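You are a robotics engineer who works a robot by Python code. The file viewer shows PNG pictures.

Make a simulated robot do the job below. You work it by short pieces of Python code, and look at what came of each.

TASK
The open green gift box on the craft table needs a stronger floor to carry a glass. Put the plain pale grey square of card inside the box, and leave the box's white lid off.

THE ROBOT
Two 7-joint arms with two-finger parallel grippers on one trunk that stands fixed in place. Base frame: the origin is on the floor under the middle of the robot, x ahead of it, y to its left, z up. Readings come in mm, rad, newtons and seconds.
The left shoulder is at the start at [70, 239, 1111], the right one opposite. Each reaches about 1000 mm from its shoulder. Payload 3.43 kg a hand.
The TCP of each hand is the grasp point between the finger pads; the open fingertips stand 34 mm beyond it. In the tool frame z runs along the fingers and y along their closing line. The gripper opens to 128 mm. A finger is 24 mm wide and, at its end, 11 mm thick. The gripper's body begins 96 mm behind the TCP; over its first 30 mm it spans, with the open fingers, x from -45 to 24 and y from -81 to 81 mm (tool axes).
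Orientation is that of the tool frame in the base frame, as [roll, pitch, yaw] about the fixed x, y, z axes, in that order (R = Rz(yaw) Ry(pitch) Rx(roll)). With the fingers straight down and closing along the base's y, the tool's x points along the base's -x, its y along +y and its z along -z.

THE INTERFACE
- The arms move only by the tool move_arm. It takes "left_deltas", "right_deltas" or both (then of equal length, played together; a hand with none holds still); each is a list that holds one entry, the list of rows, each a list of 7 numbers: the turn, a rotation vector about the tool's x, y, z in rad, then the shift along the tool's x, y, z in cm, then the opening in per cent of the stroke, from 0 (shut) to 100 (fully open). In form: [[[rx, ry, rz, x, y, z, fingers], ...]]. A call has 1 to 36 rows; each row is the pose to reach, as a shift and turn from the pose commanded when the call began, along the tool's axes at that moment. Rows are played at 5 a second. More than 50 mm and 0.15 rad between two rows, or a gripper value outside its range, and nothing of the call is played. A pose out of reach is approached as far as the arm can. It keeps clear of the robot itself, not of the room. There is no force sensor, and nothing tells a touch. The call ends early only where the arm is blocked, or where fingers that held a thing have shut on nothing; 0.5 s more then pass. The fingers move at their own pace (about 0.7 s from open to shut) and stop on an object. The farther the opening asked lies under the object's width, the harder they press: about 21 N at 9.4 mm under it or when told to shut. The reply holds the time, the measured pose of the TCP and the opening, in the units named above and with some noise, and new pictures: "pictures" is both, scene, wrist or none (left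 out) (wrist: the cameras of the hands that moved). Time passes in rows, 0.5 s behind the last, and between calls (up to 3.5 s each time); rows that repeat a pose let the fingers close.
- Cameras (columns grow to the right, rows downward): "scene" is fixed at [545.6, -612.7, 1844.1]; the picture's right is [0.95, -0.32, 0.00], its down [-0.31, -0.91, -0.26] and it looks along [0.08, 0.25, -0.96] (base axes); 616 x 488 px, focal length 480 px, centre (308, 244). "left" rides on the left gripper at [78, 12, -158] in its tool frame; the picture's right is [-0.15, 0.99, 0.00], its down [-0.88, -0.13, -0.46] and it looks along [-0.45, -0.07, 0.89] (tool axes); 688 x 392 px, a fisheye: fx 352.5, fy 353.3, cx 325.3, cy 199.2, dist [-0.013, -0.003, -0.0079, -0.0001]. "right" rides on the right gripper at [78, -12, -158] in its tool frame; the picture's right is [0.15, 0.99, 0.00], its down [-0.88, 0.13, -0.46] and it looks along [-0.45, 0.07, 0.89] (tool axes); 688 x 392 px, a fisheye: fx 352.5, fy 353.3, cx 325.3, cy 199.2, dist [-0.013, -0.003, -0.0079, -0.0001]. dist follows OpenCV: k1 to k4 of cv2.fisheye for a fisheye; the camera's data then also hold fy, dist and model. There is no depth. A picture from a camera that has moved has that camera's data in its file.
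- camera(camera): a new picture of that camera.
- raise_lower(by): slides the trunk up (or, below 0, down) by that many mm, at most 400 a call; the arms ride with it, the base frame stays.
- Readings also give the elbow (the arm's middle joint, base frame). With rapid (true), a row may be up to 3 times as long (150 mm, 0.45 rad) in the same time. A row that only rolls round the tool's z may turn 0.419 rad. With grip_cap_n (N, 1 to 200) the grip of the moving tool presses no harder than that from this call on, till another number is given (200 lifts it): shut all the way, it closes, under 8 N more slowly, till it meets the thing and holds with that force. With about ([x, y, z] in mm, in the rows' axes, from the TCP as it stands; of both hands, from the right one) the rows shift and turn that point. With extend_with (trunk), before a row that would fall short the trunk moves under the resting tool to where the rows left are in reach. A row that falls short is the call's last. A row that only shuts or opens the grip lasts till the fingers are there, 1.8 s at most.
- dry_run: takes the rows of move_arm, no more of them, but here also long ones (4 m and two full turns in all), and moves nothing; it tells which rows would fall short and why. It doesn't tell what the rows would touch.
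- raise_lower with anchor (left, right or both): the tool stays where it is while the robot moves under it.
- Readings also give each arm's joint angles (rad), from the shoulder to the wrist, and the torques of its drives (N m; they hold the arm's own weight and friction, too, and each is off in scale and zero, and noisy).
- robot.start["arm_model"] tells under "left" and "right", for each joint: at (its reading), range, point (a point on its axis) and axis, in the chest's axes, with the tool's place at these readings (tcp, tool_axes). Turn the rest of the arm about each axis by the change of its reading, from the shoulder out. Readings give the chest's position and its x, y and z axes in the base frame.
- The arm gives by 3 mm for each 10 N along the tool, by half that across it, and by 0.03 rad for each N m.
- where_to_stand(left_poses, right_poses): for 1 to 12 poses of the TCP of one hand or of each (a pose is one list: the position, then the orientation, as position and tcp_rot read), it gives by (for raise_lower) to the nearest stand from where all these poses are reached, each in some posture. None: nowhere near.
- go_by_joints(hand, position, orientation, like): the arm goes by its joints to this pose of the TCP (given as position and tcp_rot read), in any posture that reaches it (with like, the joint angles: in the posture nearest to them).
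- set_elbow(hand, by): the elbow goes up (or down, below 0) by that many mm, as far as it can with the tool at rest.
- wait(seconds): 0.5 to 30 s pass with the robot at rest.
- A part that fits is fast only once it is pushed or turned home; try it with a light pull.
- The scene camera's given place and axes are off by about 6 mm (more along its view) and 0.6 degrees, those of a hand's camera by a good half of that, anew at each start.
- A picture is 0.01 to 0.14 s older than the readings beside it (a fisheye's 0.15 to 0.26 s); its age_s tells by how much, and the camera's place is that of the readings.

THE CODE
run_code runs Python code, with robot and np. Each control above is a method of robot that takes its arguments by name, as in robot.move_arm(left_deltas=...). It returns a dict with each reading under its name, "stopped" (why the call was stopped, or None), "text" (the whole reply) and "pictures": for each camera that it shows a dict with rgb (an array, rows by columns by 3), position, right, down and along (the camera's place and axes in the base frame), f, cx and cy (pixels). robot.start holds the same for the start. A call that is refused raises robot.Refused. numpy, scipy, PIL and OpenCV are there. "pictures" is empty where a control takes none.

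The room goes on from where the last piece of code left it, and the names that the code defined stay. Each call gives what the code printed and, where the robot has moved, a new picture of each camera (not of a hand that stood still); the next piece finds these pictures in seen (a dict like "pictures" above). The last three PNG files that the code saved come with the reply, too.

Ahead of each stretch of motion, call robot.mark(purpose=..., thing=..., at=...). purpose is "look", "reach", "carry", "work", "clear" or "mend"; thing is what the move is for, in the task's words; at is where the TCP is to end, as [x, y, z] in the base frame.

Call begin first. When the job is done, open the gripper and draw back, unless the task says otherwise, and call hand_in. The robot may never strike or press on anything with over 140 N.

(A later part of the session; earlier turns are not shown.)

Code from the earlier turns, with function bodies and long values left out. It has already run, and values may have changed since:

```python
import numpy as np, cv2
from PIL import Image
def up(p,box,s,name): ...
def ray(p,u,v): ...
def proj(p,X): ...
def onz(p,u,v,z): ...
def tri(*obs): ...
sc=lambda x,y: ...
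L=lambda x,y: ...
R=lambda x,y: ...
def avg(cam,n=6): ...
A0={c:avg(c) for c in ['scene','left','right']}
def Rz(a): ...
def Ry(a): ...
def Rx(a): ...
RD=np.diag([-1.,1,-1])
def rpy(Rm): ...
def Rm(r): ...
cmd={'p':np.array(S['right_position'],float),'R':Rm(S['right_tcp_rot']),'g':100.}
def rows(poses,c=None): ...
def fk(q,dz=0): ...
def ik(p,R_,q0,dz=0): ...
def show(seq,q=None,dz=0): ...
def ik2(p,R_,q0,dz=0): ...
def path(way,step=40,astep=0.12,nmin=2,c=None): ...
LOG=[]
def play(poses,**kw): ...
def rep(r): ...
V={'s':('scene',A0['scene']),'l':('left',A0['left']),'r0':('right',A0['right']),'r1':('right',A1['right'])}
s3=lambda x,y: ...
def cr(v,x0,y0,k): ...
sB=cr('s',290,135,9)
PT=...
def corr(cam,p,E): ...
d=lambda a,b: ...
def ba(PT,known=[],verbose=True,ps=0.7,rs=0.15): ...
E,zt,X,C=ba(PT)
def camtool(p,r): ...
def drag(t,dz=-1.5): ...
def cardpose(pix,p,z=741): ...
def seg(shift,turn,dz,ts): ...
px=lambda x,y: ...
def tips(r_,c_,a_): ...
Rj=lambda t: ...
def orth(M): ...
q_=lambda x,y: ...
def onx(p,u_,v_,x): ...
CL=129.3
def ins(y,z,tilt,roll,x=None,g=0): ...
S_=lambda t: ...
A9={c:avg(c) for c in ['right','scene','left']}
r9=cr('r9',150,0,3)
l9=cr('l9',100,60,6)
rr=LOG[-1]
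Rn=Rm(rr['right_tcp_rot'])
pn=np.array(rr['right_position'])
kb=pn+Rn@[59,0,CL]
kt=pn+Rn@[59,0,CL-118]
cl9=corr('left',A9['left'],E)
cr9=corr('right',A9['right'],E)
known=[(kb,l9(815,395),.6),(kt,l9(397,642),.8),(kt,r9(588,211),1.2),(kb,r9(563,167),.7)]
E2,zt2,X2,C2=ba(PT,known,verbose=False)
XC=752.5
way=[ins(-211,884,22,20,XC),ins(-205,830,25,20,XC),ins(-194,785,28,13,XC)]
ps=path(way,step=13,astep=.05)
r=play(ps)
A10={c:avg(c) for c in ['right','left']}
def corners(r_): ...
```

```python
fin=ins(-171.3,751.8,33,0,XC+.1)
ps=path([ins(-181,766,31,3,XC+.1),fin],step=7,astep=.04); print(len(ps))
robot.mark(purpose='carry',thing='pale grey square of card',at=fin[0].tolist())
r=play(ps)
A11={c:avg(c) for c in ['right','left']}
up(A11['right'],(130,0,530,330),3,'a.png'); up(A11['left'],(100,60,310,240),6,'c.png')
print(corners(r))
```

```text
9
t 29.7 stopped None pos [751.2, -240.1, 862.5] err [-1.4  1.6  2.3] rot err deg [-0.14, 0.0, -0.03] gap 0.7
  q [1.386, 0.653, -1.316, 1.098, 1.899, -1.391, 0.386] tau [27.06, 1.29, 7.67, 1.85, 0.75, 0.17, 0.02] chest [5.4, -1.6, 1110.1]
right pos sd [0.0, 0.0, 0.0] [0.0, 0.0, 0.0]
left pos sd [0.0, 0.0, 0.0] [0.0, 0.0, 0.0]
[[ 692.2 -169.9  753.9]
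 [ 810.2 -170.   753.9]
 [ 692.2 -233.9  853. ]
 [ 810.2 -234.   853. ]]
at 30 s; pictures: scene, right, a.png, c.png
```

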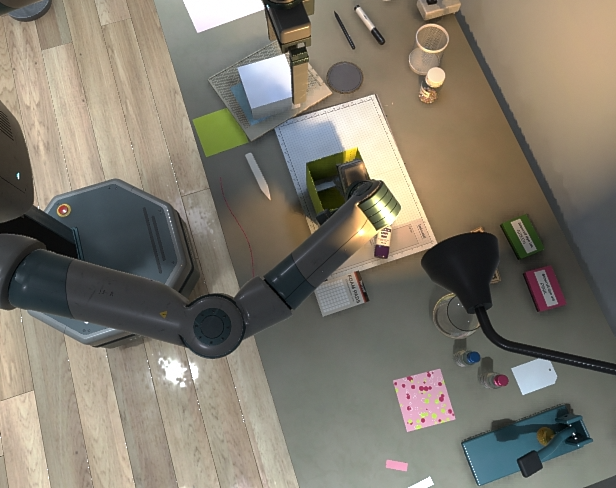

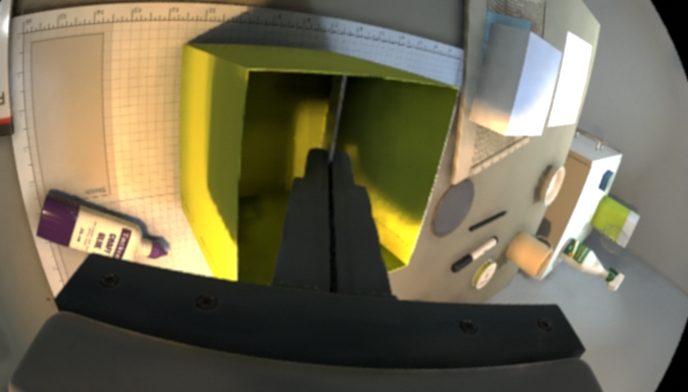

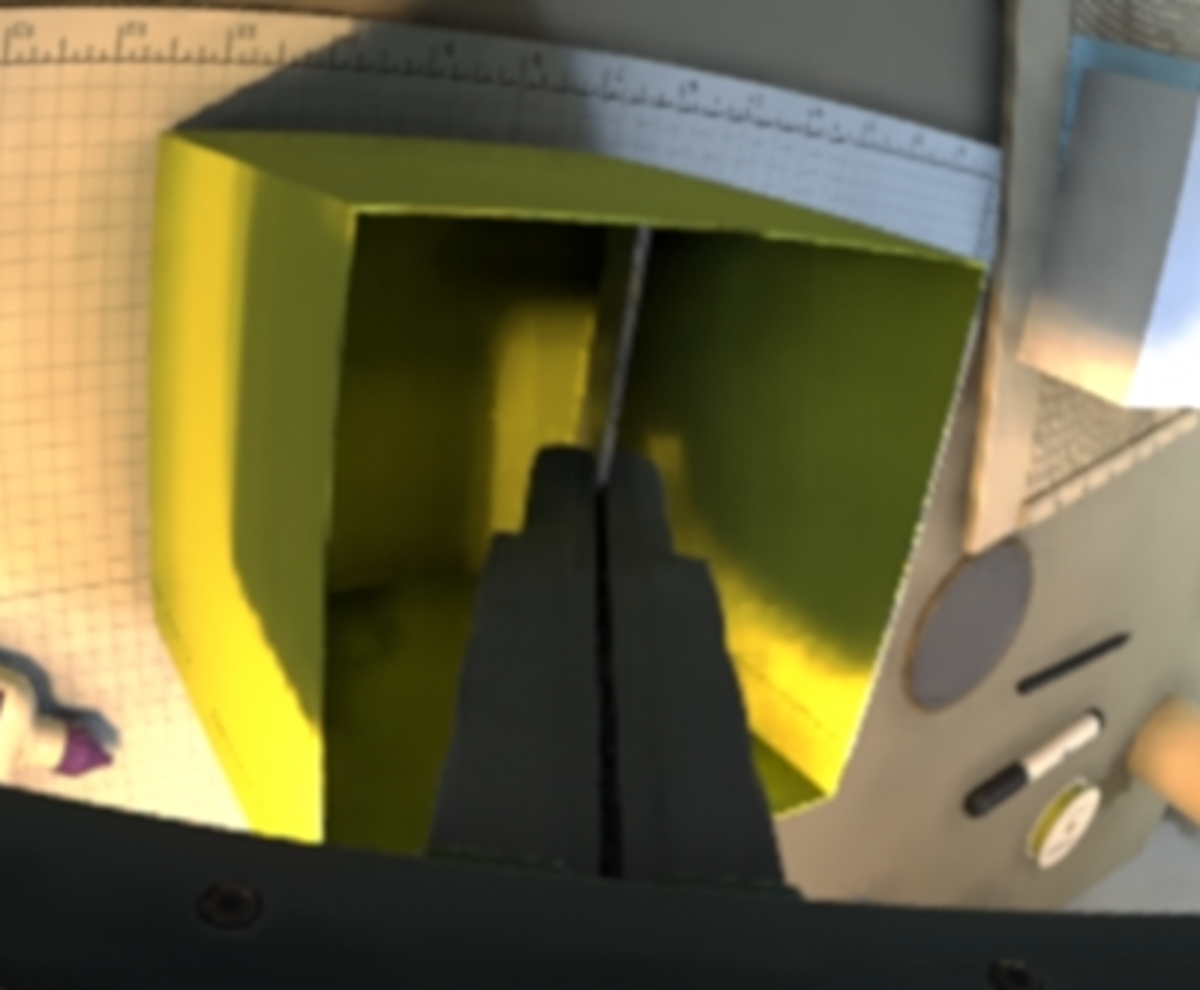

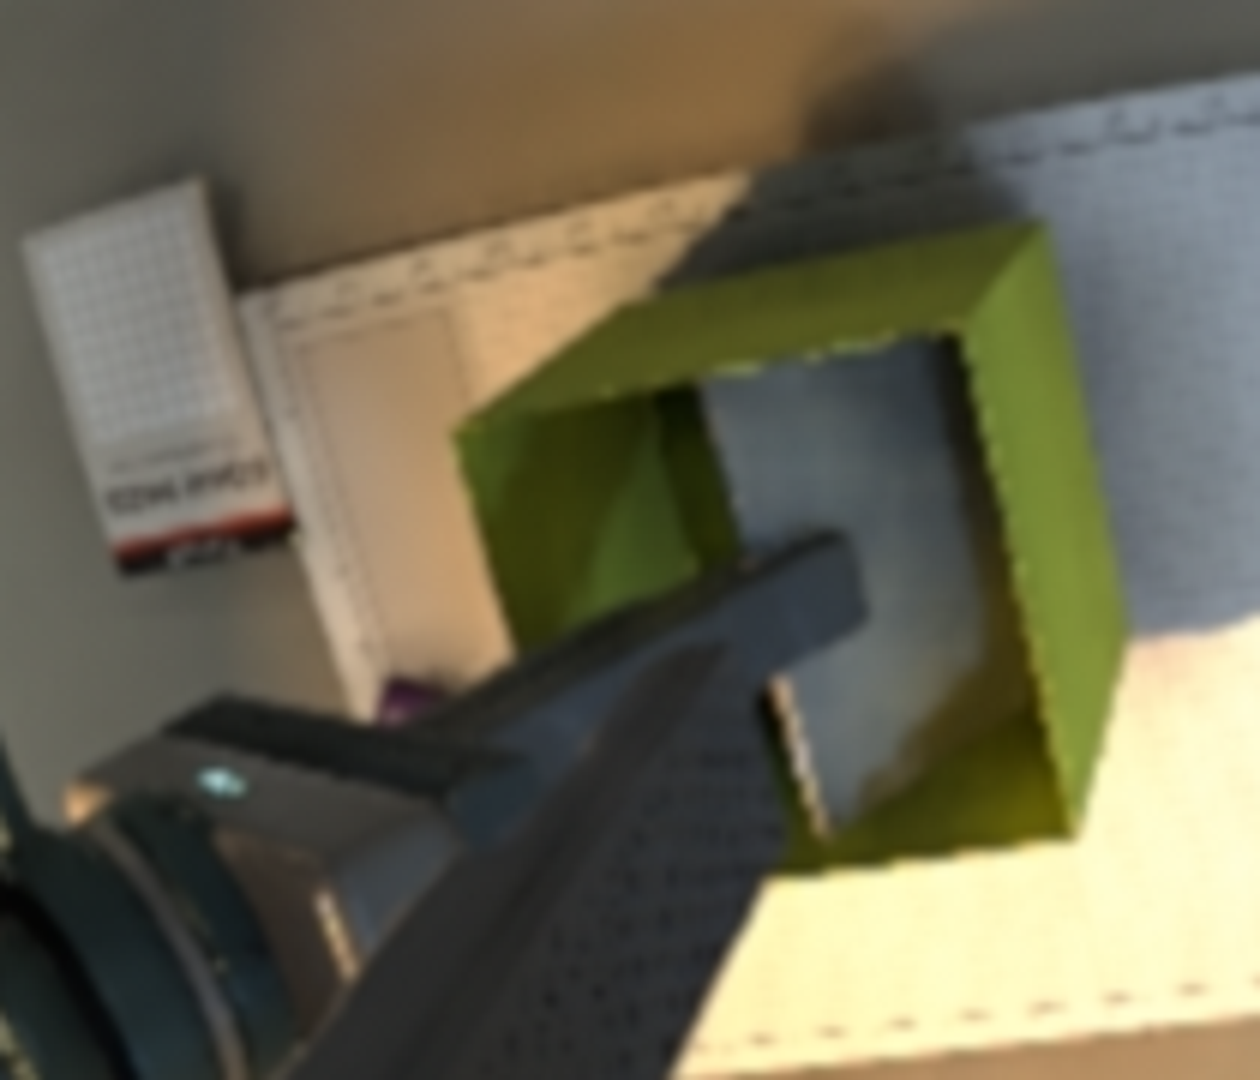

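```python
p0,R0=cmd['p'].copy(),cmd['R'].copy(); ax=R0[:,2]
end=p0-ax*45+[0,0,45]
robot.mark(purpose='clear',thing='pale grey square of card',at=end.tolist())
ps=[(p0,R0,11),(p0-ax*3,R0,11),(p0-ax*10,R0,11),(p0-ax*19,R0,11),(p0-ax*29,R0,11),(p0-ax*38+[0,0,8],R0,12),(p0-ax*43+[0,0,28],R0,20),(end,R0,30)]
r=play(ps)
A12={c:avg(c) for c in ['right','left']}
up(A12['right'],(130,0,530,330),3,'a.png'); up(A12['left'],(100,60,310,240),6,'c.png')
```

```text
t 32.1 stopped None pos [752.0, -266.1, 944.7] err [-0.6  0.1  1.7] rot err deg [0.09, -0.06, -0.03] gap 38.4
  q [1.504, 0.675, -1.307, 1.061, 1.948, -1.515, 0.396] tau [27.41, -0.09, 7.17, 0.95, 0.66, 0.14, 0.1] chest [5.4, -1.6, 1110.3]
right pos sd [0.0, 0.0, 0.0] [0.0, 0.0, 0.0]
left pos sd [0.0, 0.0, 0.0] [0.0, 0.0, 0.0]
at 32 s; pictures: scene, right, a.png, c.png
```

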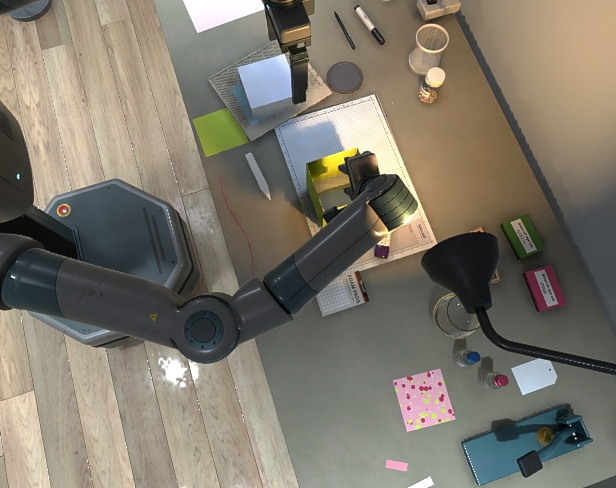

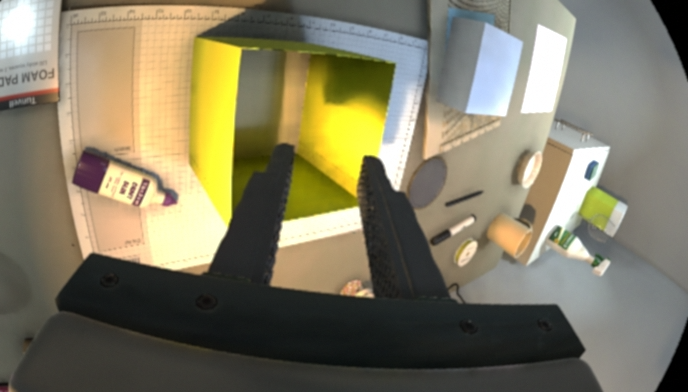

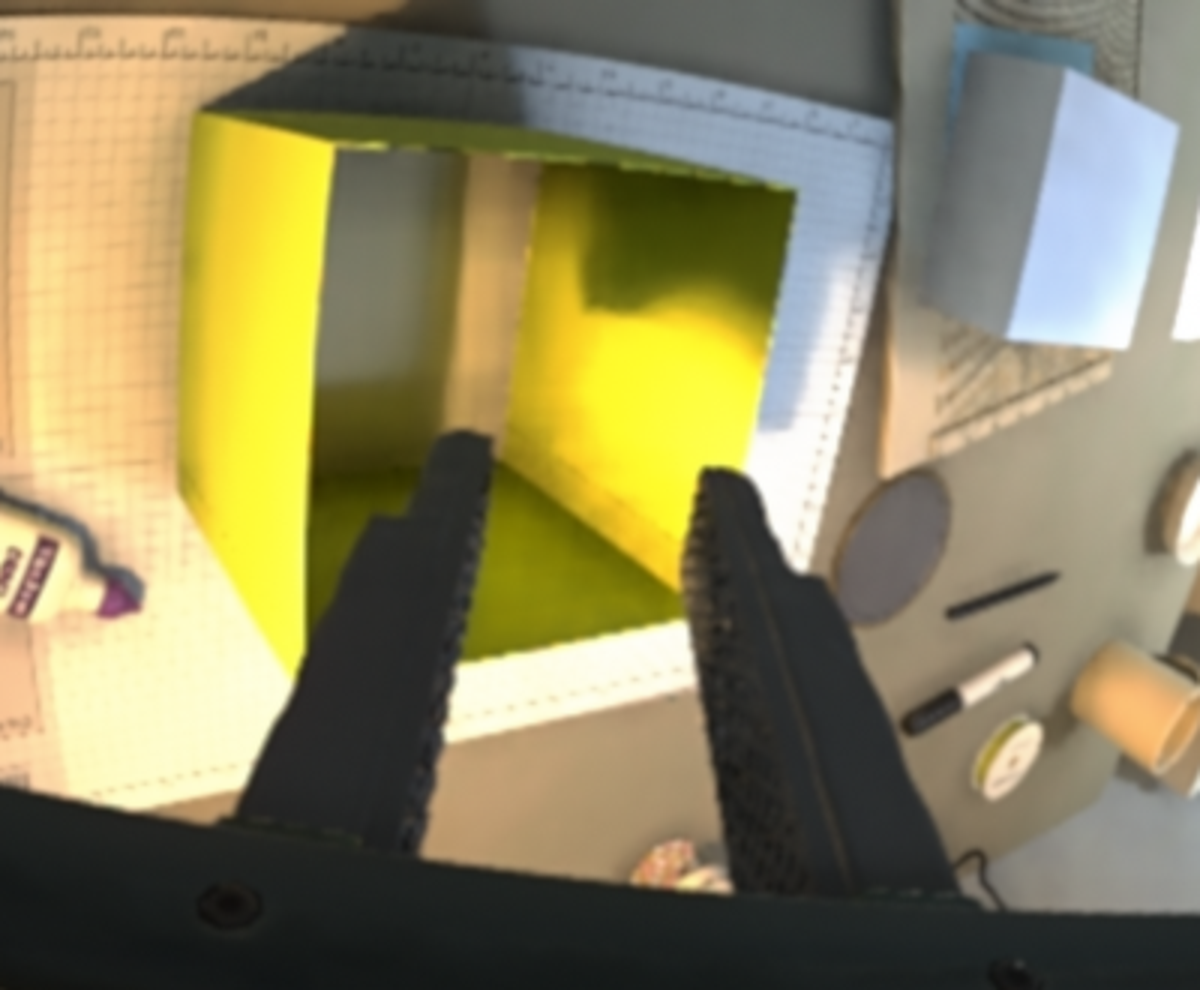

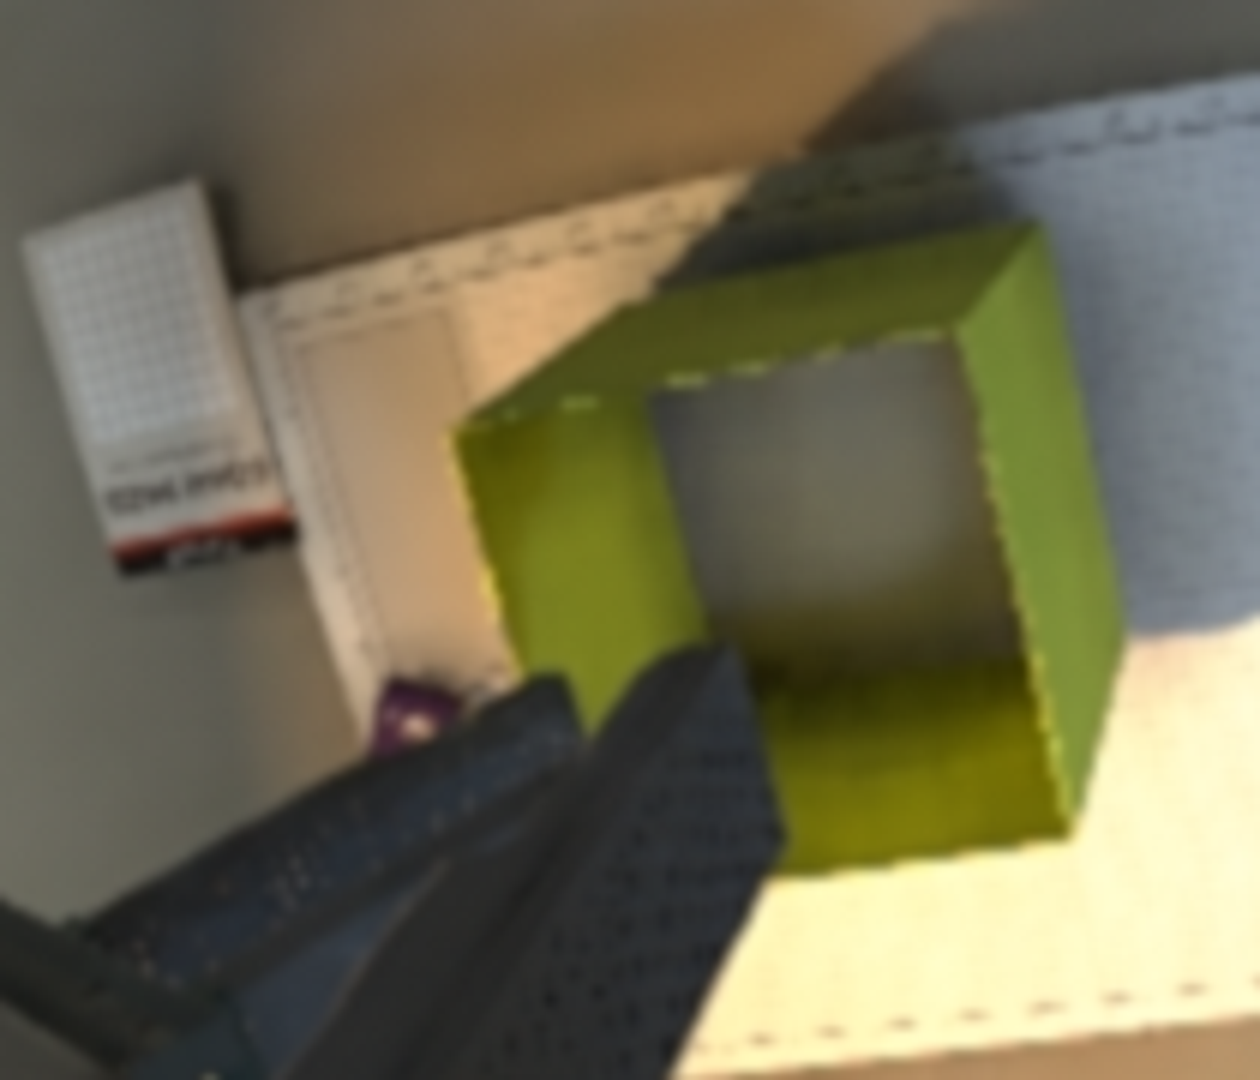

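```python
def ony(p,u_,v_,y): o,d_=ray(p,u_,v_); return o+d_*(y-o[1])/d_[1]
print('edge at right wall',[ony(C2['l9'],*l9(*t)[1:],-289.5) for t in [(651,405),(678,520),(706,630)]])
print('edge at far wall',[onx(C2['l9'],*l9(*t)[1:],810) for t in [(800,688),(900,674),(1015,658)]])
r12=cr('r12',130,0,3); c12=corr('right',A12['right'],E2)
print('edge at left wall',[ony(c12,*r12(*t)[1:],-171) for t in [(540,175),(521,310),(503,450)]],'far',[onx(c12,*r12(*t)[1:],810) for t in [(320,480),(410,468)]],'rim',onz(c12,*r12(333,145)[1:],872),onz(c12,*r12(797,190)[1:],872))
a=np.hstack([A0['left']['rgb'][90:215,170:295],A11['left']['rgb'][90:215,170:295],A12['left']['rgb'][90:215,170:295]])
a=(255*(a/255.)**.6).astype(np.uint8); im=cv2.resize(a,None,fx=4,fy=4,interpolation=cv2.INTER_CUBIC)
for k in range(3):
  for t in np.linspace(0,1,9):
    for P_ in ([690+120*t,-289.5,753],[810,-289.5+120*t,753]):
        q=(proj(C2['l9'],P_)-(170-125*k,90)+.5)*4-.5; cv2.circle(im,tuple(int(round(x)) for x in q),1,(255,0,0),-1)
Image.fromarray(im).save('a.png')
```

```text
edge at right wall [array([ 719.9, -289.5,  751.2]), array([ 753.6, -289.5,  753.3]), array([ 786.8, -289.5,  754.7])]
edge at far wall [array([ 810. , -267.3,  751.7]), array([ 810. , -236.4,  753.1]), array([ 810. , -202.1,  754.4])]
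edge at left wall [array([ 704. , -171. ,  756.8]), array([ 752.3, -171. ,  756.7]), array([ 805. , -171. ,  756.8])] far [array([ 810. , -241.6,  756.9]), array([ 810. , -206.7,  754.1])] rim [ 689.6 -287.8  872. ] [ 689.4 -164.3  872. ]
at 32 s; pictures: a.png
```

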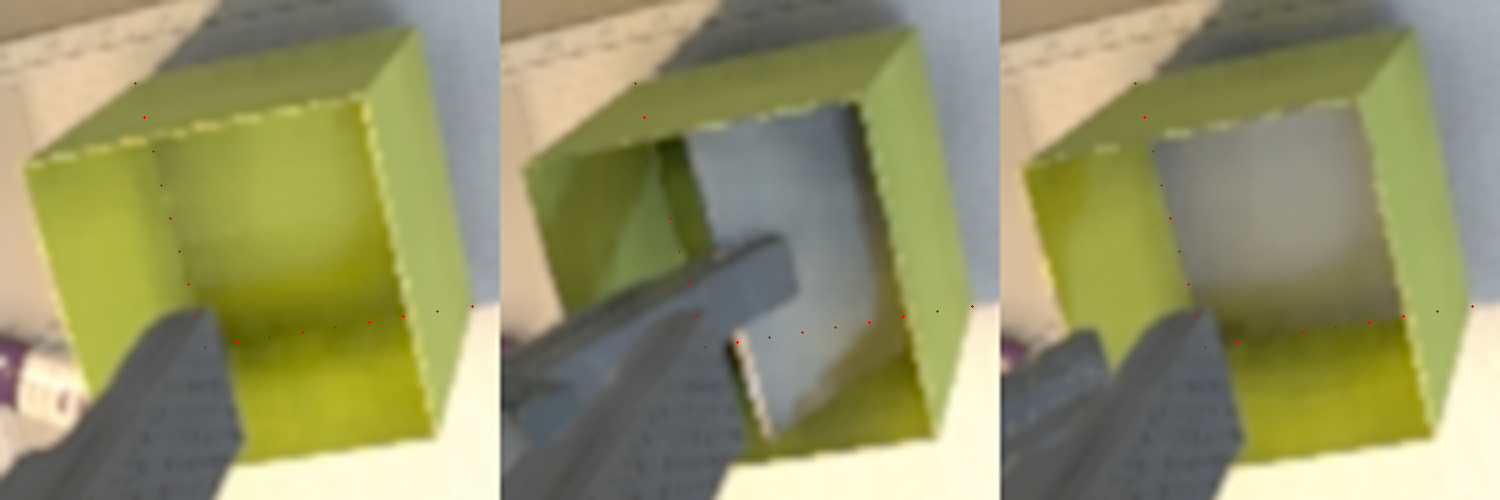

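```python
end=np.array([570,-370,1040.])
ps=path([(cmd['p']+[-45,-15,40],Rx(27)@RD,55),(end,Rx(10)@RD,100)],step=38)
print(robot.dry_run(right_deltas=[rows(ps)])['text'])
robot.mark(purpose='clear',thing='green gift box',at=end.tolist())
r=play(ps)
A13={c:avg(c) for c in ['scene','left']}
Image.fromarray(np.hstack([A0['scene']['rgb'][:,160:],A13['scene']['rgb'][:,160:]])).resize((1824,976),Image.BICUBIC).save('a.png'); up(A13['left'],(0,0,688,392),2,'b.png')
```

```text
every row is in reach
t 34.2 stopped None pos [568.4, -368.8, 1043.6] err [-1.6  1.2  3.6] rot err deg [-0.11, -0.17, -0.32] gap 128.1
  q [1.73, 1.047, -1.335, 1.752, 1.847, -1.798, 0.78] tau [18.48, -3.4, 7.47, -1.22, 0.29, 0.0, 0.03] chest [4.7, -2.1, 1113.4]
scene pos sd [0.0, 0.0, 0.0] [0.0, 0.0, 0.0]
left pos sd [0.0, 0.0, 0.0] [0.0, 0.0, 0.0]
at 34 s; pictures: scene, right, a.png, b.png
```

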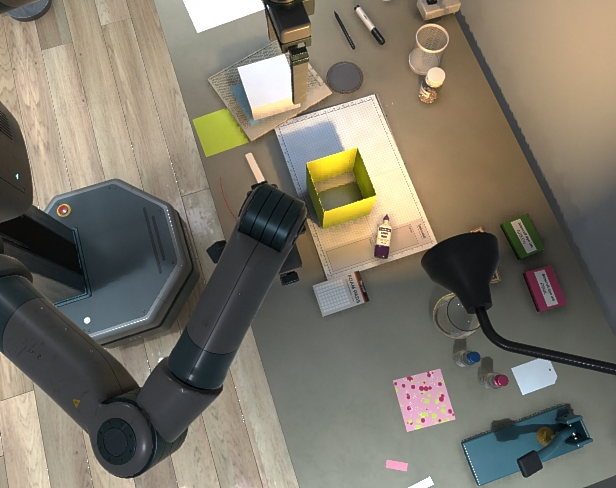

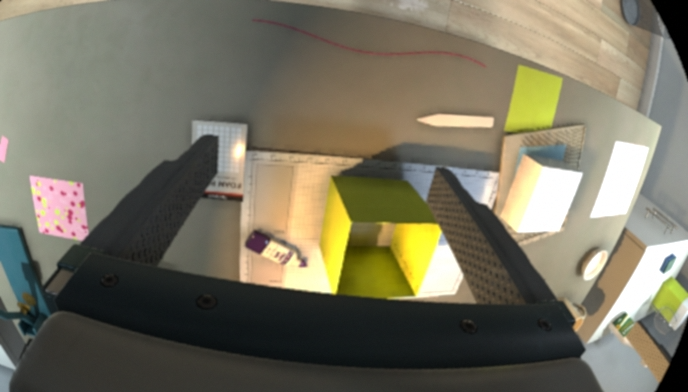

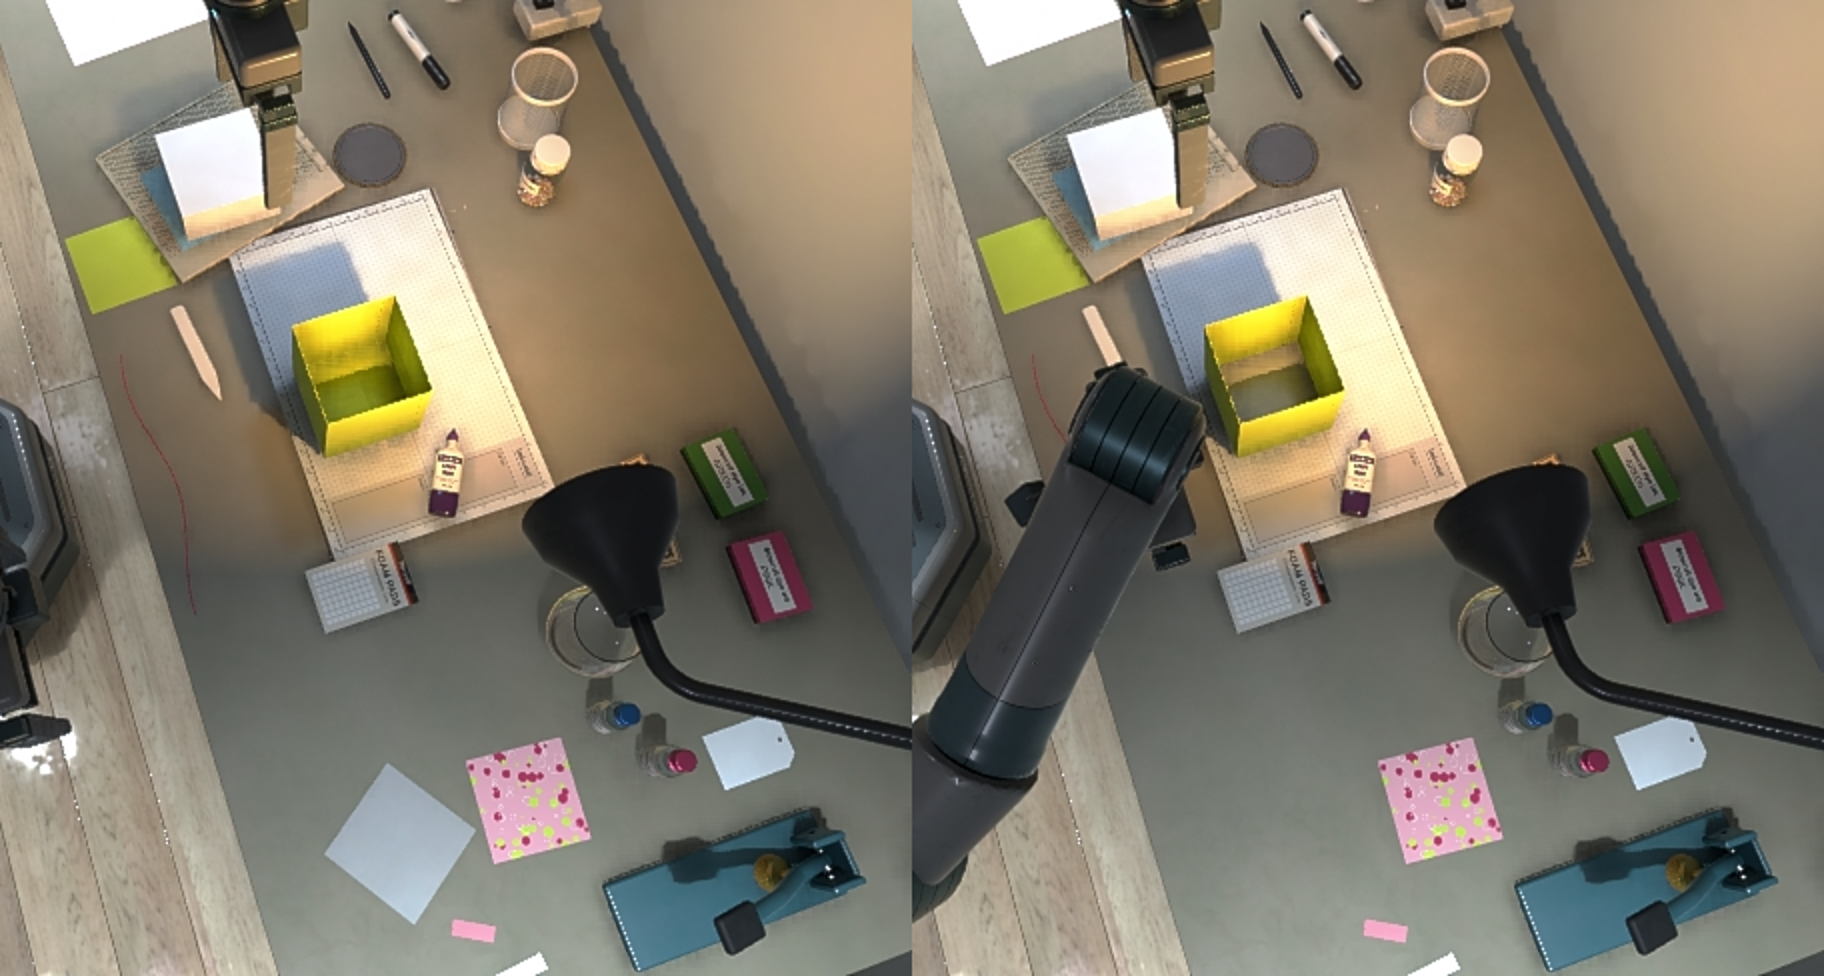

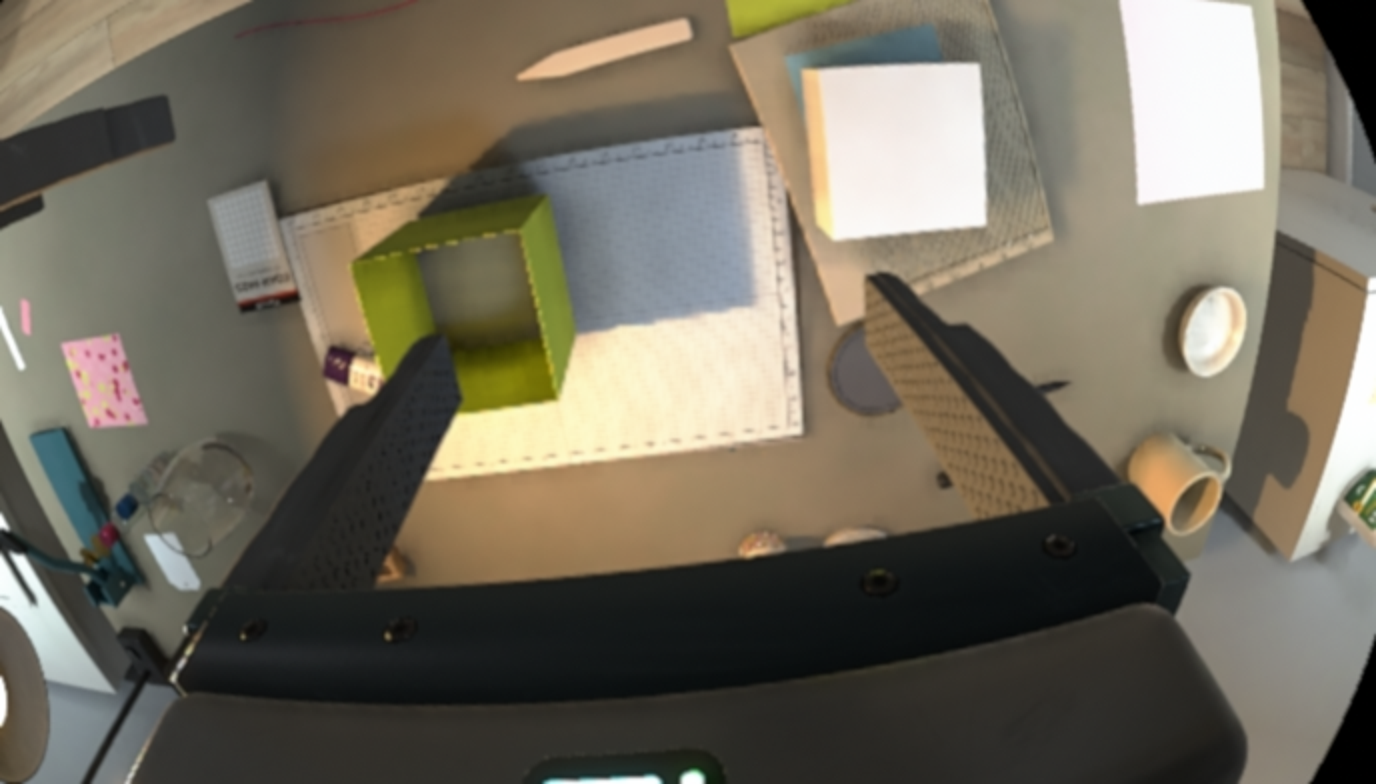

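Request:
hand_in()

```text
Handed in.
```

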